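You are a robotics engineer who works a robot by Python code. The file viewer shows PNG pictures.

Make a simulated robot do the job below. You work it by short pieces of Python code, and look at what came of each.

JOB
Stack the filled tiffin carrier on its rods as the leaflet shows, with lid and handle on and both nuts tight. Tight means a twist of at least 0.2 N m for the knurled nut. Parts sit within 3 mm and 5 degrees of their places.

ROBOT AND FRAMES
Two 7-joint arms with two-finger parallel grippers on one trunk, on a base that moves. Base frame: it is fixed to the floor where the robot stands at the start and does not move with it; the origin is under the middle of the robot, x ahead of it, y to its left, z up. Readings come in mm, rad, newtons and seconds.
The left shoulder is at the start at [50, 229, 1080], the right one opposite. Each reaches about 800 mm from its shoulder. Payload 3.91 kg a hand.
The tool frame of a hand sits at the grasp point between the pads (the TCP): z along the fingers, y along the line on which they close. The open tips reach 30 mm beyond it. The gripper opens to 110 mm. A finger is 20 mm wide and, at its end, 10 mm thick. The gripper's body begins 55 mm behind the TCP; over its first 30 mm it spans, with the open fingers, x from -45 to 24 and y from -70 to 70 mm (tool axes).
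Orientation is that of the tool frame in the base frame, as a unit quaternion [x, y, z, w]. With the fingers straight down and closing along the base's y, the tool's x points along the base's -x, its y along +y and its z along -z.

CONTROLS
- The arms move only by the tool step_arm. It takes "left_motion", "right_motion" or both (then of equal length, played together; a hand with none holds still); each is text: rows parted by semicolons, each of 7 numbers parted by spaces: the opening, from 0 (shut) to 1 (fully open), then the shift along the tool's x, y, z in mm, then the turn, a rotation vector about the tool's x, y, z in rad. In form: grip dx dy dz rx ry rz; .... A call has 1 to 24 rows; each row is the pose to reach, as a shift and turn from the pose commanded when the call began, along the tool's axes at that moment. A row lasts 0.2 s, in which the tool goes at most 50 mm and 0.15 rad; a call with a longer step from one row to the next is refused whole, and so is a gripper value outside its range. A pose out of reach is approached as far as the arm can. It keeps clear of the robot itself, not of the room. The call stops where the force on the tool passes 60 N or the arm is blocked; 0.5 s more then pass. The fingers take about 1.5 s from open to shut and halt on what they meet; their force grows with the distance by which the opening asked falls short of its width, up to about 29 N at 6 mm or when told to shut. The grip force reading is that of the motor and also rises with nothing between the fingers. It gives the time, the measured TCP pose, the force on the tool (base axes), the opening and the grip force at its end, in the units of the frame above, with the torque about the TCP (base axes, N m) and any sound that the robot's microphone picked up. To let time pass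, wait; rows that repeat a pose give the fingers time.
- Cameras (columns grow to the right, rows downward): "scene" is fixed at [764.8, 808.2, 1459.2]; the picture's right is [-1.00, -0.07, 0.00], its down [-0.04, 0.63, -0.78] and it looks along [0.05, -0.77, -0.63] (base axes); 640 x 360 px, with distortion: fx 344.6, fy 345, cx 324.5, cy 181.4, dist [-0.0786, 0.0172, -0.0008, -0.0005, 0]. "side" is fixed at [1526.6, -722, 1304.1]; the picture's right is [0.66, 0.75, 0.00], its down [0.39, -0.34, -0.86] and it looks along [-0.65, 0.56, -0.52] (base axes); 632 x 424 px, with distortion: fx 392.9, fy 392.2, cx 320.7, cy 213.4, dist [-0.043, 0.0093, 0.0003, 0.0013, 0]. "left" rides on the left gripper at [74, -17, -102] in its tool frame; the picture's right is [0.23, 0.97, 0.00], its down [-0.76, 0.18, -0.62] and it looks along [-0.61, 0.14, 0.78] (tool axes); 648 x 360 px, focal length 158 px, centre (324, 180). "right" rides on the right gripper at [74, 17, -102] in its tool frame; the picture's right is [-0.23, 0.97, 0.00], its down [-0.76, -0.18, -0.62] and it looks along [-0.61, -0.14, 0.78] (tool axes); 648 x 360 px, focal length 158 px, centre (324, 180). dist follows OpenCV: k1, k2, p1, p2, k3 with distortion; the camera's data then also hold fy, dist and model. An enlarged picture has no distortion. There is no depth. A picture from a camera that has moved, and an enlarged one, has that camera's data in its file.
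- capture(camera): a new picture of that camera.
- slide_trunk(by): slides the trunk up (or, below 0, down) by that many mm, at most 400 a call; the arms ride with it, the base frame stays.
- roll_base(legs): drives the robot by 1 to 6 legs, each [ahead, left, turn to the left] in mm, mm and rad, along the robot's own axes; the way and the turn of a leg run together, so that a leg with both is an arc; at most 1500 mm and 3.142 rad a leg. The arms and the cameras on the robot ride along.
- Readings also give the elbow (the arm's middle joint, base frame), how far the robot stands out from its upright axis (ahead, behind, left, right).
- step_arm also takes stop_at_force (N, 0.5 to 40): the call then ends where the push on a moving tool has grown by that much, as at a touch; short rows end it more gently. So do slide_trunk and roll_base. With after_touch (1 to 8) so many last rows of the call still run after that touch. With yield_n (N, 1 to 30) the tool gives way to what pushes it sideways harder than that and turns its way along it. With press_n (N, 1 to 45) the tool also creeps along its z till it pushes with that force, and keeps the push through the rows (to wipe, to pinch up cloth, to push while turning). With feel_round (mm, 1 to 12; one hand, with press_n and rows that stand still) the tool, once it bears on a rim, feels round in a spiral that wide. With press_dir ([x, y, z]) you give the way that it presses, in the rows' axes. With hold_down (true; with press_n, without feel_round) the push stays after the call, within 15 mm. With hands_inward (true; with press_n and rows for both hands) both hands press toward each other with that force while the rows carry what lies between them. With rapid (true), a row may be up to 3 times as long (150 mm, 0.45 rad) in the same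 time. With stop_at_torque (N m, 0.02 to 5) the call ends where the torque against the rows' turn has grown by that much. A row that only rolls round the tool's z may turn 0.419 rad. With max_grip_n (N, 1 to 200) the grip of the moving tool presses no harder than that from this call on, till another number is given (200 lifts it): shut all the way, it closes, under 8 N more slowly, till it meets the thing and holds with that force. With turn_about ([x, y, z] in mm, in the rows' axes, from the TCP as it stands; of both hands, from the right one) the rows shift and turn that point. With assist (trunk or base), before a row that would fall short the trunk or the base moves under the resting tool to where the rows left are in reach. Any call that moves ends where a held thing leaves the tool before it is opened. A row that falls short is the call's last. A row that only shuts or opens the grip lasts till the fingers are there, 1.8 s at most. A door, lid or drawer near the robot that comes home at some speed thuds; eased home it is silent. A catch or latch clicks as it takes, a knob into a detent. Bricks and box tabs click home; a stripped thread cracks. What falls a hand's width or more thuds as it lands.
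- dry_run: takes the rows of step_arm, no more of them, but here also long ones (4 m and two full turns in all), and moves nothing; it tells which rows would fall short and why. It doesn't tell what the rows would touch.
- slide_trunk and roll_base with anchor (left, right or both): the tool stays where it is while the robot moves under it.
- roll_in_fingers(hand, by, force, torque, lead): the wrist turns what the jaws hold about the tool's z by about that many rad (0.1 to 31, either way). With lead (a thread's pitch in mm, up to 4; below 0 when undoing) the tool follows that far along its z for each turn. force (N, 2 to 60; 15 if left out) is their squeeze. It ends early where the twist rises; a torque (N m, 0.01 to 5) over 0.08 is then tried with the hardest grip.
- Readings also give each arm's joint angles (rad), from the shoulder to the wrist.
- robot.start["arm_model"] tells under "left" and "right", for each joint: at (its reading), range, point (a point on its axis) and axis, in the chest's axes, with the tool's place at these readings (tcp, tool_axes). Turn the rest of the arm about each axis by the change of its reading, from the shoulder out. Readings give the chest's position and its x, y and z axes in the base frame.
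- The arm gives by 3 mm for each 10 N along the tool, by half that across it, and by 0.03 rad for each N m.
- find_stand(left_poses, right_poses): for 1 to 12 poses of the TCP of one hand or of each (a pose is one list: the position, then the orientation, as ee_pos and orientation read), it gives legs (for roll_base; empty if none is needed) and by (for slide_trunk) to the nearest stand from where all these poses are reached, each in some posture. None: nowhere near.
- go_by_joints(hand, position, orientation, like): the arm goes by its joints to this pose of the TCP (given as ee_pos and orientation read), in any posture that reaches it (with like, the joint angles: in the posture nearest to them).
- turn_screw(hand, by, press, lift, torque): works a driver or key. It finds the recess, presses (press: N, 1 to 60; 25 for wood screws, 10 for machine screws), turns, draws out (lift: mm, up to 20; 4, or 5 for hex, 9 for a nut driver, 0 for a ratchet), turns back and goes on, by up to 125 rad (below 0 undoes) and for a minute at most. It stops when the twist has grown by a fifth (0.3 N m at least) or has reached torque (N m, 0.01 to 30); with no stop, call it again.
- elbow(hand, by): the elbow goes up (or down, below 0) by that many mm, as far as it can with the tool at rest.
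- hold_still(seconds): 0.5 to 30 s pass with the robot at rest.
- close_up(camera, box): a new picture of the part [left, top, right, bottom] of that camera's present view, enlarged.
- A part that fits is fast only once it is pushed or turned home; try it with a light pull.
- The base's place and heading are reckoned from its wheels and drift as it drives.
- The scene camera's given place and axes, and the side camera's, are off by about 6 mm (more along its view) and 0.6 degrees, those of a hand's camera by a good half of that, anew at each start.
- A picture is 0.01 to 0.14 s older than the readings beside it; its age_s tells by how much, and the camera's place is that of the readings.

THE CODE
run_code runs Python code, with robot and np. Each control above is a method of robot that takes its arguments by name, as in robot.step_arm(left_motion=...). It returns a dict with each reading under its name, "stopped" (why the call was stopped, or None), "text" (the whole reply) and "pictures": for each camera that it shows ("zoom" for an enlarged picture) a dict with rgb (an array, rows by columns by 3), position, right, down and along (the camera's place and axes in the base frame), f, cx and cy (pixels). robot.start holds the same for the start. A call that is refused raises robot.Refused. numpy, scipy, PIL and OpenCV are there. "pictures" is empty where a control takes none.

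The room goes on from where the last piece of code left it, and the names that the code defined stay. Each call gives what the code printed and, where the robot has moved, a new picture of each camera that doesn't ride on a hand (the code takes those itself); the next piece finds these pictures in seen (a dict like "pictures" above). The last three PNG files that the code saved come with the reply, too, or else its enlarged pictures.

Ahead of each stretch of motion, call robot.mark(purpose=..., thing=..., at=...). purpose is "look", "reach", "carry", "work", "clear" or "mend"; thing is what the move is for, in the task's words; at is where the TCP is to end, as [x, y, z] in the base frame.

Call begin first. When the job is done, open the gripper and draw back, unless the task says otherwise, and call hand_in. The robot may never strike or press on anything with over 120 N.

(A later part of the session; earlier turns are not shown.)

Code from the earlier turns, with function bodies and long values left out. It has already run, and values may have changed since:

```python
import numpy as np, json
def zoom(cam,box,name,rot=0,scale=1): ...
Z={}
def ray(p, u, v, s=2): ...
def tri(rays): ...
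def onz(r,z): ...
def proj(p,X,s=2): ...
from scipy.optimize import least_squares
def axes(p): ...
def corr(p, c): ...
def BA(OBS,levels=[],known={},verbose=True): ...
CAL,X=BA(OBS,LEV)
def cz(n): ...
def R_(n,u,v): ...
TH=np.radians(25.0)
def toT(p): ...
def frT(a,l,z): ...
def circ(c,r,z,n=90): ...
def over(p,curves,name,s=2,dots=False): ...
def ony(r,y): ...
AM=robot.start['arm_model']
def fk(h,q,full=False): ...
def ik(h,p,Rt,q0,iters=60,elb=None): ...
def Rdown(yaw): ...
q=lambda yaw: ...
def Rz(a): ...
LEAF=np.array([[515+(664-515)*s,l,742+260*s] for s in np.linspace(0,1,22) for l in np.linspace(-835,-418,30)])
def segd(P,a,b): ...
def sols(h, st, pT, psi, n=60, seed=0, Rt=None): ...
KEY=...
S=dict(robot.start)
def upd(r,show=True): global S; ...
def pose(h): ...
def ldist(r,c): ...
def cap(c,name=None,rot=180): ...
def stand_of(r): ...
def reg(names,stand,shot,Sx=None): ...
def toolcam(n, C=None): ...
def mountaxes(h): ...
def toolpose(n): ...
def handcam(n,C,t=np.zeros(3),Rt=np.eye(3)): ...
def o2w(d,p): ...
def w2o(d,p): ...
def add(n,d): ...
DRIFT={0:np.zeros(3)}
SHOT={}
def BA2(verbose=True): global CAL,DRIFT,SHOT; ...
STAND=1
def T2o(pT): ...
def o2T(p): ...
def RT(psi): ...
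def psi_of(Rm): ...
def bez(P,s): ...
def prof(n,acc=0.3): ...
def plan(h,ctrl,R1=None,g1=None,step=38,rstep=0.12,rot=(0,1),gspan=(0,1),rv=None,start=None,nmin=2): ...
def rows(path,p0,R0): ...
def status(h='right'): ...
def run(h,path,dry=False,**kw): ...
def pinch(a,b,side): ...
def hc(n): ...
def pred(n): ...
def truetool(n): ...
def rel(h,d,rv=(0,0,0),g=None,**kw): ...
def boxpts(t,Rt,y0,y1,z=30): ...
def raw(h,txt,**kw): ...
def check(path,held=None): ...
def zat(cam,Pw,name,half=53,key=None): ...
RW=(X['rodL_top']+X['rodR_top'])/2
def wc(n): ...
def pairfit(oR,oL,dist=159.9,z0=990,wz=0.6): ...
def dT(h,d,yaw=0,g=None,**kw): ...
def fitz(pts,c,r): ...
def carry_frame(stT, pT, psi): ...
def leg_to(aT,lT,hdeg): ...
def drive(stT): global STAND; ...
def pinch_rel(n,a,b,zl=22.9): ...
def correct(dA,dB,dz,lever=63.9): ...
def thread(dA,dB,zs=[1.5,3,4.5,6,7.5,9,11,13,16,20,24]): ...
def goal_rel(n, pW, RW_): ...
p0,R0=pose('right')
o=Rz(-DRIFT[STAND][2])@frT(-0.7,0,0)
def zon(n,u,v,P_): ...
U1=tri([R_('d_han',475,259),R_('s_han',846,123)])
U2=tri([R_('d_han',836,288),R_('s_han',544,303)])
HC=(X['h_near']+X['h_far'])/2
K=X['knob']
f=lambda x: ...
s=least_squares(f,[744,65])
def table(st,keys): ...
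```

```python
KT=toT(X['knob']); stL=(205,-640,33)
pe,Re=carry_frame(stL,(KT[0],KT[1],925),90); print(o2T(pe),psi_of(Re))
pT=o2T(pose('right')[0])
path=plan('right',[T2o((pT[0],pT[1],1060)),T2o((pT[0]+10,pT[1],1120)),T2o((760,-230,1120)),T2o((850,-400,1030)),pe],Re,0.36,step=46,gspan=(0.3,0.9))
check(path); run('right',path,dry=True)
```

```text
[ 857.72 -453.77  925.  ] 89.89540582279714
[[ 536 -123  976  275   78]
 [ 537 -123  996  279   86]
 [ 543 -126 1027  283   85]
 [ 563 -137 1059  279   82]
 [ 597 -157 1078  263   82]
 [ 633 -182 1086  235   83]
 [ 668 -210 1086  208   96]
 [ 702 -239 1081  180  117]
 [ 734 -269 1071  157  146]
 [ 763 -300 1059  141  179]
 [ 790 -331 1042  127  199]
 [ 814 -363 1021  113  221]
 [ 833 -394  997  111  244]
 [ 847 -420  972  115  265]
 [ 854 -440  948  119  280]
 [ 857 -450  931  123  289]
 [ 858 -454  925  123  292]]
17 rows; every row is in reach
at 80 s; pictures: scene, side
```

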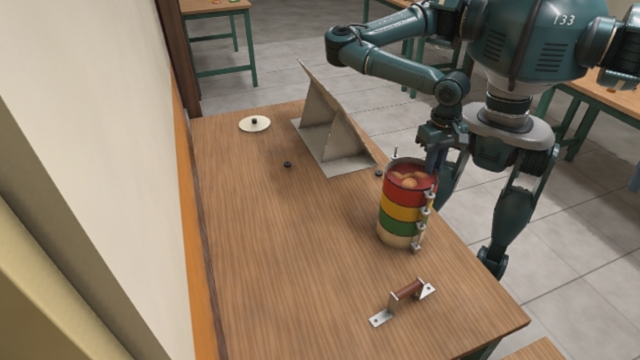

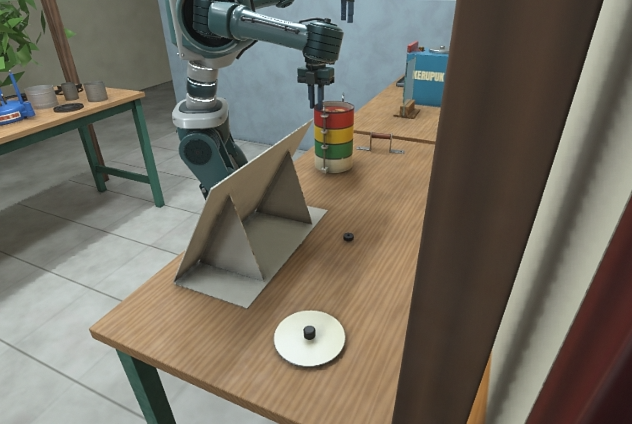

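```python
robot.mark(purpose='reach',thing='lid',at=list(T2o((KT[0],KT[1],777))))
r=run('right',path)
if not r['stopped'] and S['right_elbow'][2]>1150:
    r=drive(stL)
    Z['r_23']=cap('right','z1.png',0); reg(['r_23'],STAND,'r23'); pred('r_23')
    Z['r_23a']=zoom('right',[220,20,440,160],'z2.png',scale=2); reg(['r_23a'],STAND,'r23'); pred('r_23a')
```

```text
t 83.8 stopped None
["right joints allow a turn about the tool's z of: [3.84, -1.92]"]
right T [ 859.4  -453.06  925.7 ] psi 89.95 z axis [-0.16  0.04] F [0.5, 0.2, -0.7] tq [0.0, 0.01, -0.03] w 39.9 gf 0.1
   q [1.21, 1.311, -1.506, 1.321, -1.587, 1.272, -0.986] sh [ 369.58 -399.86 1237.5 ] elbow [ 609.21 -597.11 1203.8 ] leaf clear 120 rod clear 331
[-224.40380819761037, -338.3964813615504, 0.0018255127706040541]
t 87.4 stopped None
base [ 198.42 -636.11    0.  ] 32.49433536620558 [569.0, 295.0, 502.0, 590.0]
right T [ 851.95 -859.79  925.1 ] psi 89.80 z axis [0.04 0.16] F [0.1, 0.2, -0.5] tq [0.02, 0.0, 0.0] w 39.9 gf 0.1
   q [1.21, 1.312, -1.506, 1.323, -1.588, 1.272, -0.984] sh [ 365.2  -803.78 1238.01] elbow [  604.34 -1003.25  1204.6 ] leaf clear 140 rod clear 665
left T [ 478.42 -106.5  1197.8 ] psi -147.31 z axis [0. 0.] F [0.4, -0.1, 0.4] tq [-0.01, -0.02, 0.01] w 110.0 gf 0.0
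   q [1.656, 0.775, -1.208, 1.36, 1.543, -1.998, 0.59] sh [ 118.13 -418.15 1237.78] elbow [ 203.92 -119.89 1263.1 ] leaf clear 477 rod clear 379
r_23 {'knob': (655.5, 226.6), 'Lf_br': (489.4, 237.7)}
r_23a {'knob': (636.5, 479.8), 'Lf_br': (209.5, 508.5)}
at 87 s; pictures: scene, side, z1.png, z2.png
```

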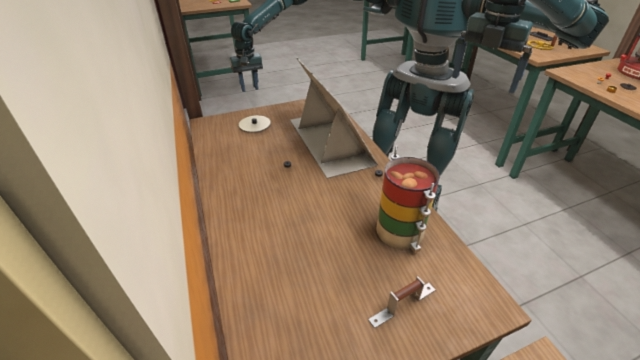

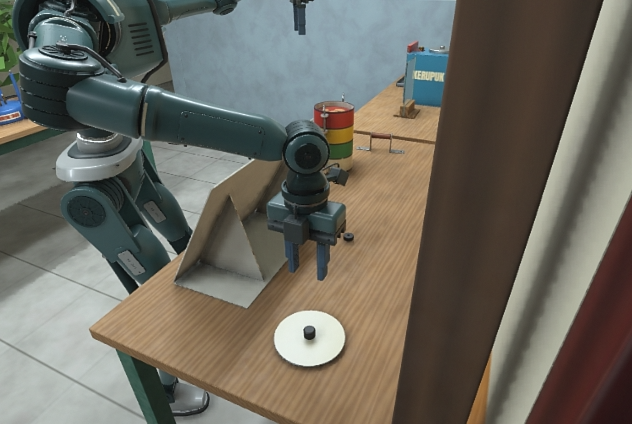

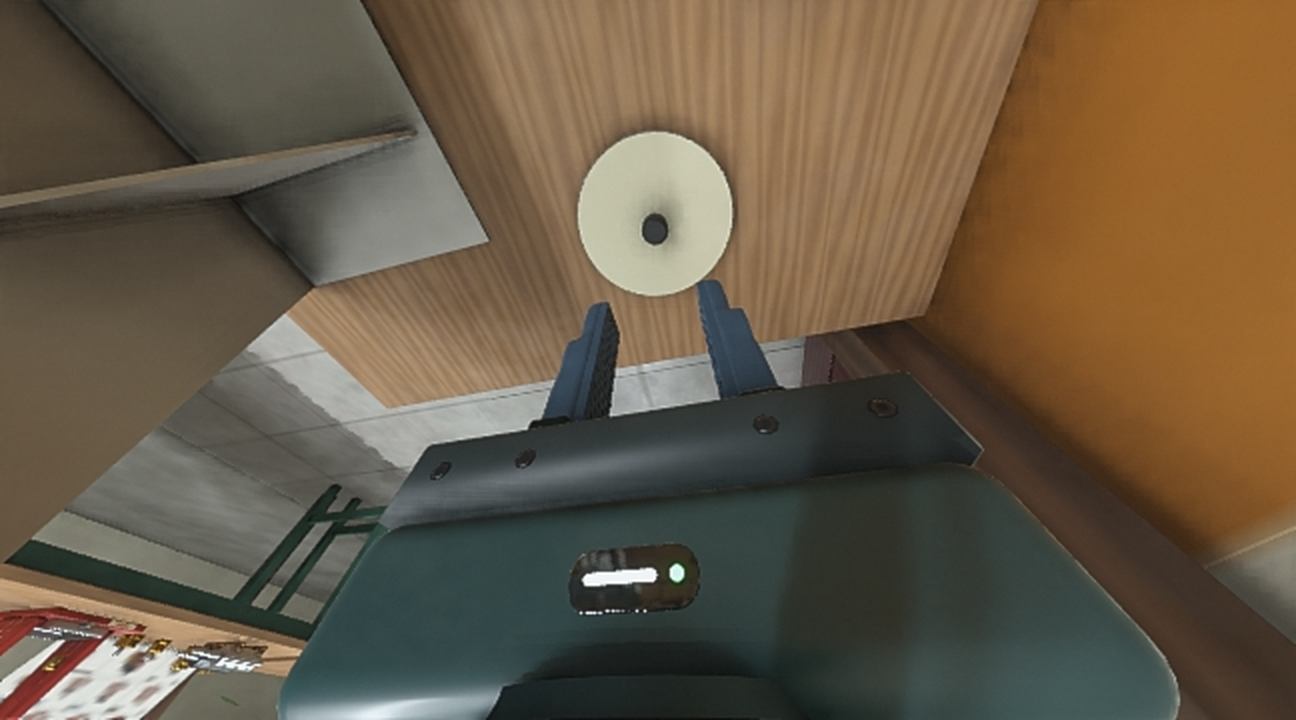

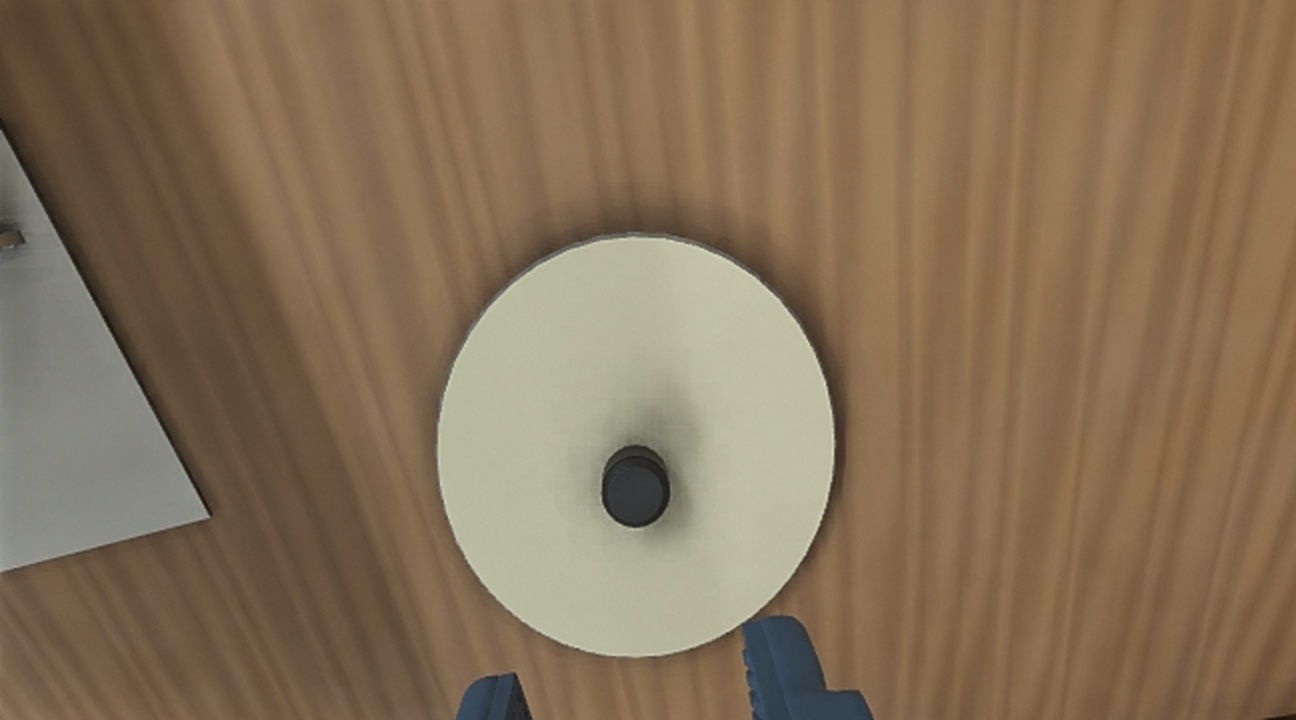

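```python
add('r_23a',{'knob':(635,493),'Lf_br':(210,516)})
BA2(False); print(DRIFT[STAND],SHOT['r23'],toT(X['knob']))
K=X['knob']
pg,Rg=goal_rel('r_23a',np.array([K[0],K[1],777.2]),Rdown(np.radians(90)+TH)); print(pg-pose('right')[0])
p0=pose('right')[0]
r=run('right',plan('right',[np.r_[pg[:2],p0[2]-60],pg],Rg,step=32))
Z['r_24']=zoom('right',[230,70,430,200],'z1.png',scale=2); reg(['r_24'],STAND,'r24'); pred('r_24')
Z['d_24']=zoom('side',[262,280,372,374],'z2.png',scale=2)
```

```text
[-8.47  2.57  0.02] [-0.01  0.   -0.02 -0.    0.    0.  ] [ 853.84 -858.68  762.19]
[   1.23   -1.86 -147.68]
t 89.1 stopped None
["right joints allow a turn about the tool's z of: [4.014, -1.745]"]
right T [ 853.78 -859.68  778.1 ] psi 90.17 z axis [0.04 0.16] F [-1.9, -0.5, 2.8] tq [-0.03, -0.02, 0.0] w 39.7 gf 0.1
   q [0.935, 1.059, -1.541, 0.948, -1.506, 0.965, -1.131] sh [ 365.93 -804.87 1237.32] elbow [ 622.49 -948.54 1137.4 ] leaf clear 61 rod clear 652
r_24 {'knob': (637.1, 512.9)}
at 89 s; pictures: scene, side, z1.png, z2.png
```

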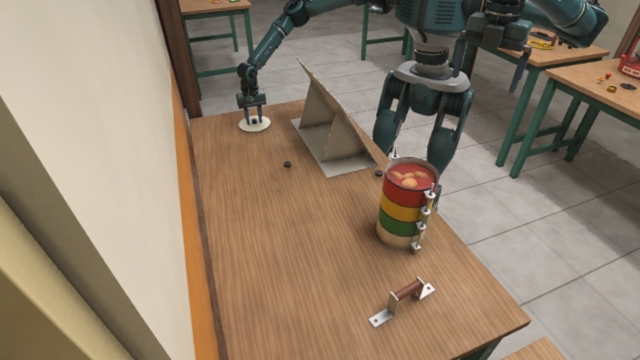

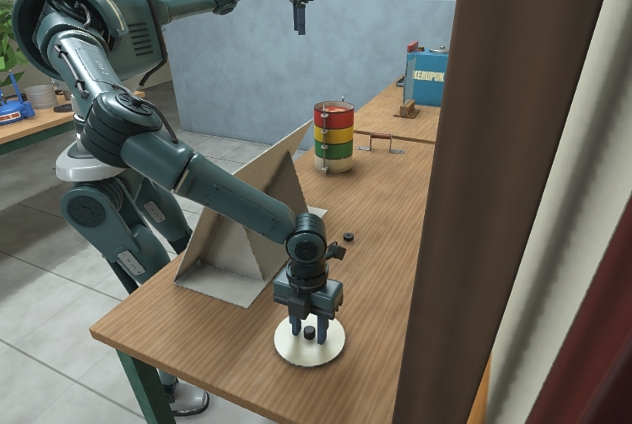

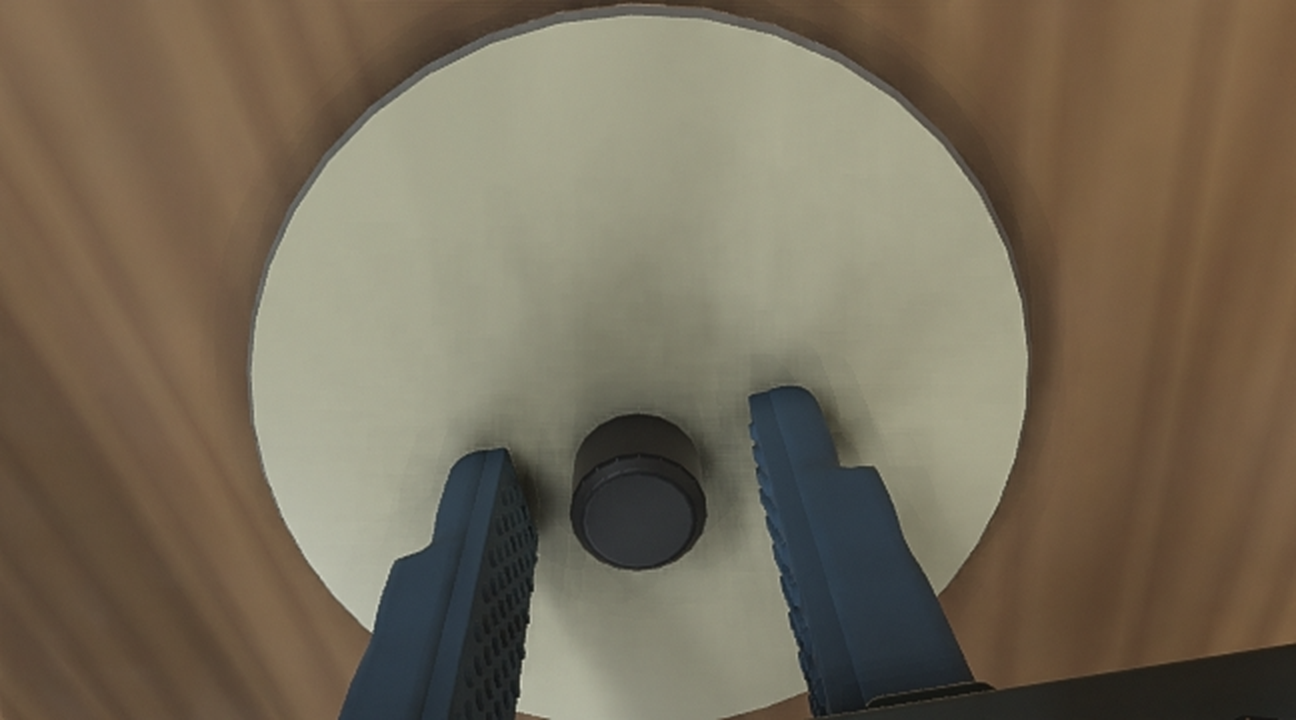

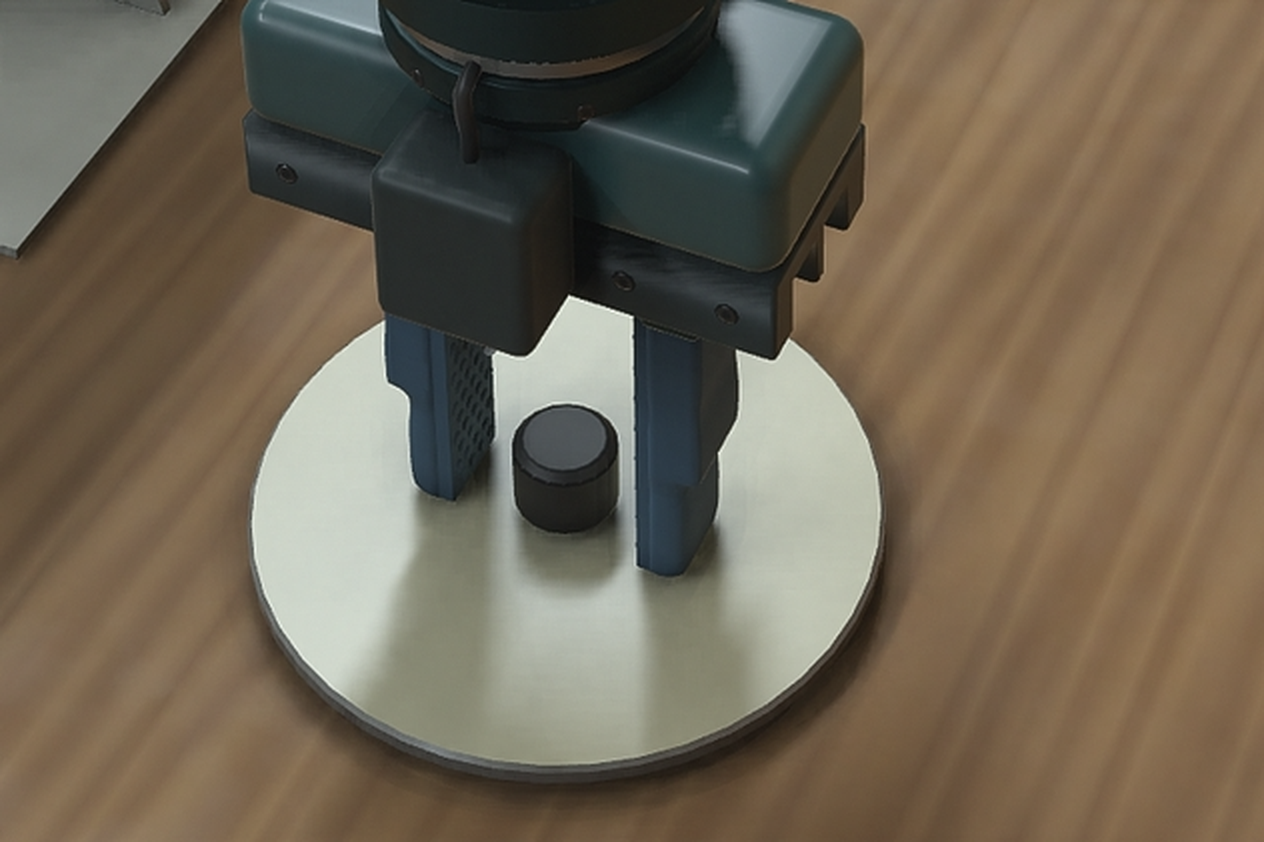

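```python
add('r_24',{'knob':(638,520)})
BA2(False); t,Rt=truetool('r_24'); print(toT(t),Rt.T@(X['knob']-t),SHOT['r24'])
cur=[boxpts(t,Rt,19.9,29.9),boxpts(t,Rt,-19.9,-29.9),circ(X['knob'],65.3,744.1),circ(X['knob'],11,744.1),circ(X['knob'],8.7,X['knob'][2])]
over(cz('d_24'),cur,'z1.png'); over(wc('r_24'),cur,'z2.png')
print(zon('d_24',637,566,t+Rt@np.array([-10,19.9,30])),zon('d_24',457,500,t+Rt@np.array([-10,-19.9,30])))
```

```text
[ 854.06 -858.55  777.4 ] [-0.12 -0.26 15.07] [-0.14  0.41 -0.26  0.    0.   -0.  ]
(np.float64(743.7), 0.2) (np.float64(745.3), 0.8)
at 89 s; pictures: z1.png, z2.png
```

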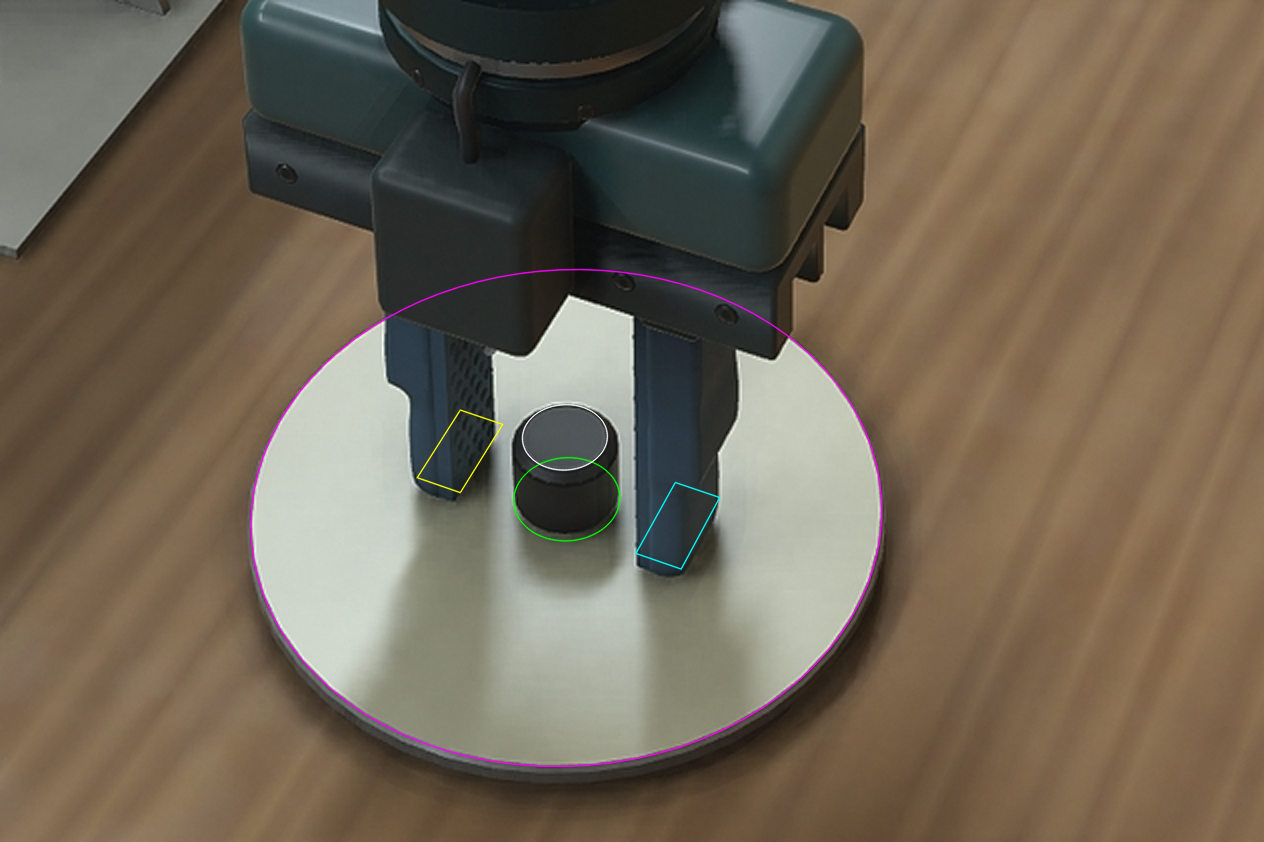

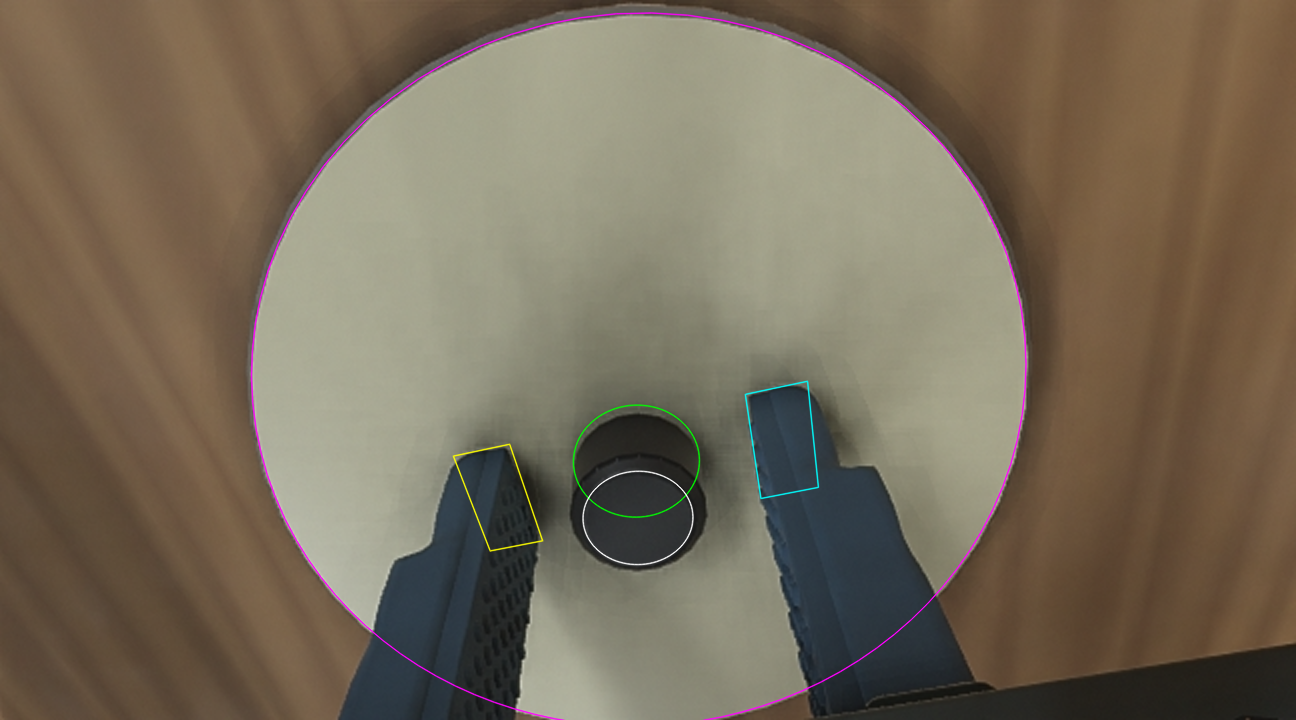

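```python
r=raw('right','0.3 0.5 0 -2 0 0 0; 0 0.5 0 -2 0 0 0')
KEY['nut1']=('right',(537,-372,771),135)
for st in [(214,-250,22,1237),(214,-270,22,1283),(220,-250,15,1237),(220,-250,15,1283),(205,-150,33,1237)]: table(st,['lid_on','handle','h_on','handleR','nut1','nut2','nutL','nutR'])
```

```text
t 89.7 stopped None
["right joints allow a turn about the tool's z of: [4.014, -1.745]"]
right T [ 853.42 -857.88  778.6 ] psi 90.20 z axis [0.1  0.06] F [0.3, -0.1, -0.6] tq [0.02, -0.01, 0.01] w 20.8 gf 28.6
   q [0.937, 1.063, -1.541, 0.956, -1.51, 0.965, -1.124] sh [ 366.3  -803.63 1236.3 ] elbow [ 623.95 -946.33 1138.2 ] leaf clear 60 rod clear 650
(214, -250, 22, 1237)
   lid_on 413 [(90, 146, 160, [1.5, 0.4, -1.6, 0.2]), (105, 203, 167, [1.7, 0.3, -1.9, 0.3]), (120, 246, 168, [1.9, 0.2, -2.1, 0.2]), (135, 275, 168, [2.0, 0.1, -2.3, 0.1])]
   handle 593 [(90, 446, 95, [1.2, 0.1, -1.7, 0.3]), (105, 446, 97, [1.3, 0.1, -1.9, 0.3]), (120, 446, 98, [1.3, 0.1, -2.2, 0.3]), (135, 446, 98, [1.4, 0.0, -2.4, 0.3])]
   h_on 440 [(90, 334, 220, [1.6, 0.2, -1.6, 2.7]), (105, 334, 229, [1.8, 0.2, -1.8, 2.6]), (120, 334, 229, [2.0, 0.1, -2.0, 2.6]), (135, 334, 229, [2.1, 0.0, -2.2, 2.5])]
   handleR 678 []
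   nut1 343 [(90, 46, 129, [0.6, 1.0, -1.5, -0.7]), (105, 45, 129, [1.0, 1.0, -2.0, -0.6]), (120, 44, 129, [1.3, 0.9, -2.4, -0.3])]
   nut2 546 [(90, -20, 329, [0.7, 1.0, -1.1, -1.2]), (105, -2, 331, [0.9, 1.0, -1.5, -1.1]), (120, 15, 331, [1.2, 1.0, -1.9, -1.1]), (135, 28, 329, [1.3, 0.9, -2.3, -1.2])]
   nutL 476 [(90, 168, 168, [1.5, 0.1, -1.6, 0.2]), (105, 216, 168, [1.7, 0.1, -1.8, 0.2]), (120, 258, 168, [1.8, 0.0, -2.0, 0.1]), (135, 291, 168, [2.0, -0.1, -2.2, 0.1])]
   nutR 353 [(90, 153, 168, [1.5, 0.6, -1.6, 0.2]), (105, 197, 168, [1.8, 0.6, -1.9, 0.2]), (120, 225, 168, [2.0, 0.5, -2.2, 0.2]), (135, 241, 168, [2.2, 0.3, -2.4, 0.1])]
(214, -270, 22, 1283)
   lid_on 438 [(90, 168, 164, [1.4, 0.3, -1.7, 0.2]), (105, 219, 168, [1.6, 0.2, -1.9, 0.2]), (120, 255, 168, [1.8, 0.2, -2.1, 0.2]), (135, 280, 168, [1.9, 0.0, -2.3, 0.2])]
   handle 616 []
   h_on 437 [(90, 334, 225, [1.5, 0.2, -1.6, 2.6]), (105, 334, 229, [1.7, 0.2, -1.8, 2.6]), (120, 334, 229, [1.9, 0.1, -2.1, 2.6]), (135, 334, 229, [2.0, 0.0, -2.2, 2.5])]
   handleR 710 []
   nut1 385 [(90, 47, 129, [0.6, 0.9, -1.7, -0.7]), (105, 45, 129, [1.0, 0.8, -2.1, -0.5]), (120, 45, 129, [1.2, 0.7, -2.4, -0.3])]
   nut2 568 [(90, -7, 327, [0.7, 0.8, -1.1, -1.2]), (105, 7, 329, [0.9, 0.9, -1.5, -1.2]), (120, 20, 329, [1.0, 0.9, -1.9, -1.2]), (135, 31, 327, [1.2, 0.8, -2.2, -1.2])]
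   nutL 499 [(90, 191, 168, [1.4, 0.0, -1.7, 0.2]), (105, 237, 168, [1.6, 0.0, -1.9, 0.2]), (120, 279, 168, [1.7, -0.1, -2.1, 0.1]), (135, 312, 168, [1.9, -0.2, -2.3, 0.0])]
   nutR 375 [(90, 172, 168, [1.4, 0.5, -1.7, 0.2]), (105, 206, 168, [1.7, 0.5, -2.0, 0.3]), (120, 231, 168, [1.9, 0.4, -2.2, 0.3]), (135, 243, 168, [2.0, 0.3, -2.4, 0.2])]
(220, -250, 15, 1237)
   lid_on 436 [(90, 148, 160, [1.5, 0.2, -1.6, 0.2]), (105, 202, 167, [1.7, 0.2, -1.9, 0.2]), (120, 243, 168, [1.9, 0.1, -2.1, 0.1]), (135, 272, 168, [2.0, -0.0, -2.2, 0.1])]
   handle 562 [(90, 446, 105, [1.2, 0.4, -1.6, 0.5]), (105, 446, 108, [1.3, 0.4, -1.9, 0.5]), (120, 446, 109, [1.4, 0.3, -2.2, 0.5]), (135, 446, 109, [1.5, 0.2, -2.4, 0.4])]
   h_on 408 [(90, 334, 219, [1.6, 0.4, -1.6, 2.8]), (105, 334, 229, [1.8, 0.3, -1.8, 2.7]), (120, 334, 229, [2.0, 0.3, -2.0, 2.7]), (135, 334, 229, [2.2, 0.2, -2.2, 2.6])]
   handleR 699 []
   nut1 357 [(90, 47, 129, [0.8, 0.9, -1.7, -0.8]), (105, 46, 129, [1.1, 0.8, -2.1, -0.6]), (120, 45, 129, [1.4, 0.7, -2.4, -0.4])]
   nut2 560 [(90, -20, 327, [0.9, 0.8, -1.3, -1.2]), (105, -4, 329, [1.0, 0.8, -1.6, -1.2]), (120, 11, 329, [1.2, 0.8, -2.0, -1.2]), (135, 23, 327, [1.4, 0.7, -2.3, -1.2])]
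   nutL 498 [(90, 171, 168, [1.5, -0.1, -1.6, 0.1]), (105, 216, 168, [1.7, -0.1, -1.8, 0.1]), (120, 259, 168, [1.8, -0.1, -2.0, 0.1]), (135, 293, 168, [2.0, -0.2, -2.2, -0.0])]
   nutR 376 [(90, 155, 168, [1.5, 0.5, -1.6, 0.2]), (105, 197, 168, [1.7, 0.4, -1.9, 0.2]), (120, 225, 168, [1.9, 0.3, -2.1, 0.2]), (135, 240, 168, [2.1, 0.2, -2.3, 0.1])]
(220, -250, 15, 1283)
   lid_on 445 [(90, 170, 164, [1.4, 0.2, -1.7, 0.2]), (105, 219, 168, [1.6, 0.1, -1.9, 0.2]), (120, 255, 168, [1.8, 0.1, -2.1, 0.2]), (135, 280, 168, [1.9, -0.1, -2.3, 0.1])]
   handle 582 [(90, 446, 102, [1.1, 0.3, -1.6, 0.4]), (105, 446, 105, [1.2, 0.3, -1.9, 0.4]), (120, 446, 106, [1.3, 0.2, -2.1, 0.4]), (135, 446, 106, [1.3, 0.2, -2.4, 0.4])]
   h_on 409 [(90, 334, 224, [1.5, 0.4, -1.6, 2.8]), (105, 334, 229, [1.7, 0.3, -1.9, 2.8]), (120, 334, 229, [1.9, 0.2, -2.1, 2.7]), (135, 334, 229, [2.1, 0.1, -2.3, 2.6])]
   handleR 716 []
   nut1 394 [(90, 48, 129, [0.7, 0.8, -1.7, -0.8]), (105, 47, 129, [1.0, 0.8, -2.1, -0.6]), (120, 47, 129, [1.2, 0.6, -2.4, -0.4])]
   nut2 584 [(90, -9, 318, [0.8, 0.7, -1.3, -1.3]), (105, 2, 320, [1.0, 0.7, -1.6, -1.3]), (120, 13, 320, [1.1, 0.7, -1.9, -1.3]), (135, 22, 318, [1.2, 0.6, -2.2, -1.3])]
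   nutL 504 [(90, 194, 168, [1.4, -0.1, -1.7, 0.1]), (105, 238, 168, [1.6, -0.1, -1.9, 0.1]), (120, 281, 168, [1.7, -0.2, -2.1, 0.1]), (135, 317, 168, [1.9, -0.2, -2.3, -0.0])]
   nutR 384 [(90, 174, 168, [1.4, 0.5, -1.7, 0.2]), (105, 207, 168, [1.6, 0.4, -1.9, 0.2]), (120, 231, 168, [1.8, 0.3, -2.2, 0.2]), (135, 242, 168, [2.0, 0.2, -2.4, 0.1])]
(205, -150, 33, 1237)
   lid_on 304 [(90, 145, 160, [1.4, 1.0, -1.6, 0.3]), (105, 211, 168, [1.8, 0.9, -2.0, 0.3]), (120, 257, 168, [2.1, 0.8, -2.4, 0.3])]
   handle 634 []
   h_on 517 [(90, 334, 221, [1.6, -0.3, -1.6, 2.6]), (105, 334, 228, [1.7, -0.4, -1.7, 2.6]), (120, 334, 229, [1.9, -0.4, -1.9, 2.5])]
   handleR 569 [(90, 200, 57, [1.2, 0.2, -1.7, -2.0]), (105, 220, 67, [1.3, 0.1, -1.9, -2.0]), (120, 242, 75, [1.4, 0.1, -2.2, -2.0]), (135, 263, 81, [1.5, 0.0, -2.4, -2.0])]
   nut1 327 [(90, 49, 129, [-0.9, 0.8, 0.1, -1.4]), (105, 49, 129, [-0.9, 1.1, -0.0, -1.2]), (120, 49, 129, [-0.8, 1.3, -0.2, -0.9]), (135, 49, 129, [0.0, 1.5, -1.2, -0.7])]
   nut2 561 [(90, -23, 267, [0.0, 1.1, -0.3, -1.5]), (105, -8, 273, [0.2, 1.2, -0.6, -1.5]), (120, 7, 276, [0.4, 1.3, -1.1, -1.5]), (135, 20, 275, [0.9, 1.3, -1.8, -1.5])]
   nutL 357 [(90, 170, 168, [1.5, 0.7, -1.6, 0.3]), (105, 229, 168, [1.8, 0.7, -1.9, 0.3]), (120, 277, 168, [2.0, 0.5, -2.2, 0.3]), (135, 309, 168, [2.2, 0.4, -2.4, 0.2])]
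   nutR 259 [(90, 157, 168, [1.3, 1.3, -1.5, 0.1]), (105, 202, 168, [2.1, 1.2, -2.3, 0.2])]
at 90 s; pictures: scene, side
```

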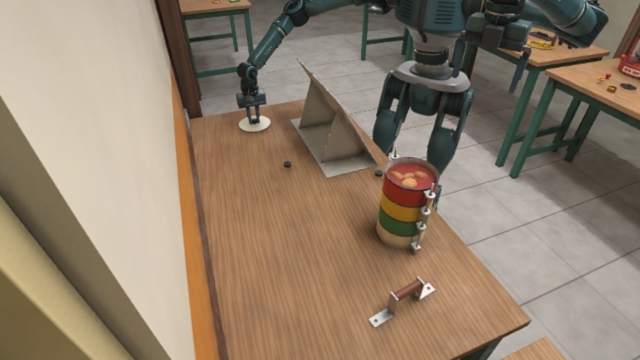

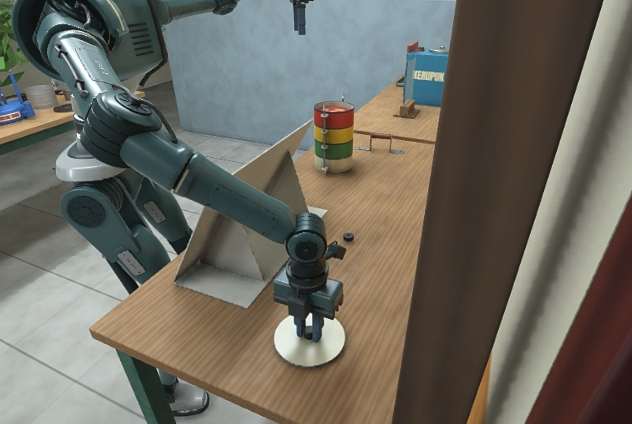

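```python
def amax(hd):
    h=np.radians(abs(hd)); return 457-8-(182*np.cos(h)+163*np.sin(h))
def clear_geo(h,st,pT,sw):
    Rc=Rz(np.radians(st[2])); c=np.array([st[0],st[1],st[3]]); Sh=c+Rc@np.array(AM[h]['point'][1]); W=np.array(pT)+[0,0,190.]
    d=np.linalg.norm(W-Sh)
    if d>600: return -99,d
    u=(W-Sh)/d; x=(310.6**2-300.65**2+d*d)/(2*d); r=np.sqrt(310.6**2-x*x)
    dn=np.array([0,0,-1.]); dn-=u*(dn@u); dn/=np.linalg.norm(dn); out=np.cross(dn,u)*(1 if h=='right' else -1)
    E=Sh+u*x+r*(dn*np.cos(np.radians(sw))+out*np.sin(np.radians(sw)))
    return min(segd(LEAF,Sh,E)-60,segd(LEAF,E,W)-52),d
for h,hds in [('right',(33,50,65)),('left',(-33,-50))]:
    for hd in hds:
        for l in (-300,-380,-460,-540,-620):
            print(h,hd,round(amax(hd)),l,[[round(clear_geo(h,(amax(hd),l,hd,z),(809,-532,773),sw)[0]) for sw in(105,120,135)] for z in(1237,1283)],round(clear_geo(h,(amax(hd),l,hd,1283),(809,-532,773),90)[1]))
```

```text
right 33 208 -300 [[7, 27, 42], [14, 30, 43]] 544
right 33 208 -380 [[17, 37, 50], [23, 38, 50]] 540
right 33 208 -460 [[27, 44, 54], [30, 44, 53]] 548
right 33 208 -540 [[31, 45, 53], [32, 43, 50]] 567
right 33 208 -620 [[27, 37, 43], [23, 29, 33]] 596
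right 50 207 -300 [[7, 28, 46], [15, 33, 48]] 523
right 50 207 -380 [[19, 41, 57], [26, 44, 58]] 510
right 50 207 -460 [[33, 53, 66], [38, 55, 66]] 509
right 50 207 -540 [[46, 62, 71], [48, 61, 70]] 521
right 50 207 -620 [[52, 64, 70], [51, 62, 67]] 545
right 65 224 -300 [[4, 27, 46], [12, 32, 48]] 512
right 65 224 -380 [[16, 40, 58], [23, 44, 60]] 489
right 65 224 -460 [[32, 56, 70], [38, 58, 71]] 479
right 65 224 -540 [[51, 69, 79], [54, 70, 79]] 482
right 65 224 -620 [[65, 77, 83], [65, 76, 82]] 499
left -33 208 -300 [[-99, -99, -99], [-99, -99, -99]] 670
left -33 208 -380 [[-99, -99, -99], [-99, -99, -99]] 626
left -33 208 -460 [[29, 40, 46], [26, 34, 39]] 589
left -33 208 -540 [[31, 46, 54], [33, 44, 51]] 562
left -33 208 -620 [[25, 43, 54], [29, 43, 53]] 545
left -50 207 -300 [[33, 39, 42], [-99, -99, -99]] 612
left -50 207 -380 [[50, 59, 64], [46, 54, 59]] 571
left -50 207 -460 [[51, 64, 70], [51, 62, 68]] 539
left -50 207 -540 [[43, 61, 70], [46, 61, 69]] 518
left -50 207 -620 [[30, 51, 65], [35, 53, 65]] 508
at 90 s; pictures: none, as the robot has not moved
```

```python
RC=toT((X['rodL_top']+X['rodR_top'])/2)
stM=(218,-240,15)
pe,Re=carry_frame(stM,(RC[0],RC[1],1062),90); print(o2T(pe),psi_of(Re))
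pT=o2T(pose('right')[0])
LID=np.array([[r_*np.cos(a),r_*np.sin(a),40] for r_ in(30,66) for a in np.linspace(0,6.28,24)])
path=plan('right',[T2o((pT[0],pT[1],1040)),T2o((pT[0]-10,-800,1170)),T2o((700,-560,1170)),T2o((570,-440,1110)),pe],Re,0,step=48)
check(path,LID); run('right',path,dry=True)
```

```text
[ 527.34 -408.96 1062.  ] 107.98967063807564
[[ 853 -858  785  156  612  235  635  745]
 [ 853 -858  802  147  612  226  634  762]
 [ 853 -857  829  133  611  213  634  789]
 [ 853 -855  864  120  608  195  631  824]
 [ 851 -850  905  115  603  173  626  865]
 [ 847 -841  949  111  596  148  616  909]
 [ 841 -826  993  114  586  121  600  953]
 [ 830 -805 1033  127  571  100  576  993]
 [ 815 -776 1067  140  550   88  547 1027]
 [ 796 -743 1094  131  524   83  513 1054]
 [ 773 -707 1113  123  493   82  475 1072]
 [ 749 -669 1124  115  460   84  436 1084]
 [ 722 -631 1131  107  426   89  394 1091]
 [ 695 -593 1132  101  392   90  353 1092]
 [ 667 -556 1129   98  358   87  313 1089]
 [ 637 -520 1123   92  324   81  274 1083]
 [ 609 -487 1113   91  290   71  238 1073]
 [ 582 -458 1101   96  259   62  208 1061]
 [ 559 -436 1088  106  235   61  185 1048]
 [ 542 -420 1075  114  220   66  170 1035]
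 [ 531 -412 1066  119  212   71  162 1026]
 [ 527 -409 1062  120  209   73  160 1022]]
22 rows; every row is in reach
at 90 s; pictures: scene, side
```

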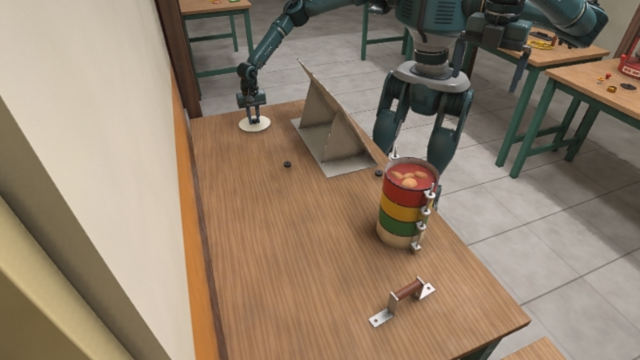

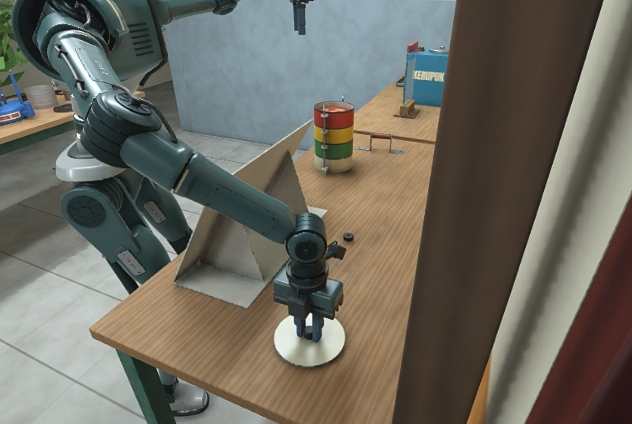

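```python
robot.mark(purpose='carry',thing='lid',at=list(T2o((RC[0],RC[1],983))))
r=run('right',path)
if not r['stopped'] and S['right_gripper_width']>15:
    r=drive(stM)
    Z['s_25']=zat('scene',RW+[0,0,25],'z1.png',80); Z['d_25']=zat('side',RW+[0,0,25],'z2.png',45)
    Z['r_25']=cap('right','z3.png',0); reg(['r_25'],STAND,'r25'); pred('r_25'); pred('s_25'); pred('d_25')
```

```text
t 94.5 stopped None
["right joints allow a turn about the tool's z of: [2.793, -3.142]"]
right T [ 531.21 -409.28 1063.2 ] psi 107.95 z axis [-0.4   0.11] F [0.5, 0.7, -1.3] tq [-0.01, 0.0, -0.03] w 20.8 gf 29.1
   q [1.494, 0.241, -1.452, 1.719, -1.627, 1.677, 0.168] sh [ 366.24 -804.26 1243.02] elbow [ 650.36 -681.15 1222.5 ] leaf clear 161 rod clear 301
[180.97376584168924, 356.66995863116784, -0.313978983983769]
t 98.3 stopped None
base [ 217.04 -245.1     0.  ] 15.514457886585529 [568.0, 295.0, 503.0, 337.0]
right T [ 602.54 -126.75 1062.8 ] psi 90.04 z axis [-0.28  0.23] F [0.3, 0.0, -1.0] tq [0.01, -0.01, 0.01] w 20.8 gf 28.7
   q [1.494, 0.241, -1.452, 1.721, -1.625, 1.677, 0.168] sh [ 325.7  -452.99 1242.36] elbow [ 633.22 -426.28 1219.2 ] leaf clear 159 rod clear 216
left T [ 640.93  178.72 1198.7 ] psi -164.53 z axis [0. 0.] F [0.3, -0.9, 0.4] tq [-0.03, 0.0, -0.02] w 110.0 gf 0.1
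   q [1.651, 0.782, -1.216, 1.368, 1.543, -1.984, 0.592] sh [ 204.3   -11.36 1242.46] elbow [ 373.07  249.38 1269.8 ] leaf clear 599 rod clear 396
r_25 {'rodR_top': (674.9, 361.7), 'rodL_top': (615.2, 98.3), 'red_near': (830.3, 44.5), 'red_far': (1003.1, 75.3), 'green_near': (848.9, 322.9), 'nut2': (810.1, 403.3), 'yel_l': (888.2, 424.9), 'yel_r': (892.1, 470.5), 'knob': (820.3, 496.0), 'nut1': (646.8, 362.2), 'Lf_bl': (749.0, 362.5), 'Lf_br': (755.5, 489.9), 'blockL': (635.2, 105.2), 'Lf_tl': (768.4, 519.9), 'Lf_tr': (768.4, 623.3), 'green_far': (955.9, 335.8)}
s_25 {'rodR_top': (482.1, 292.5), 'rodL_top': (772.2, 586.3), 'nut1': (344.7, 493.9)}
d_25 {'rodR_top': (500.6, 619.4), 'rodL_top': (756.9, 453.2)}
at 98 s; pictures: scene, side, z1.png, z2.png, z3.png
```

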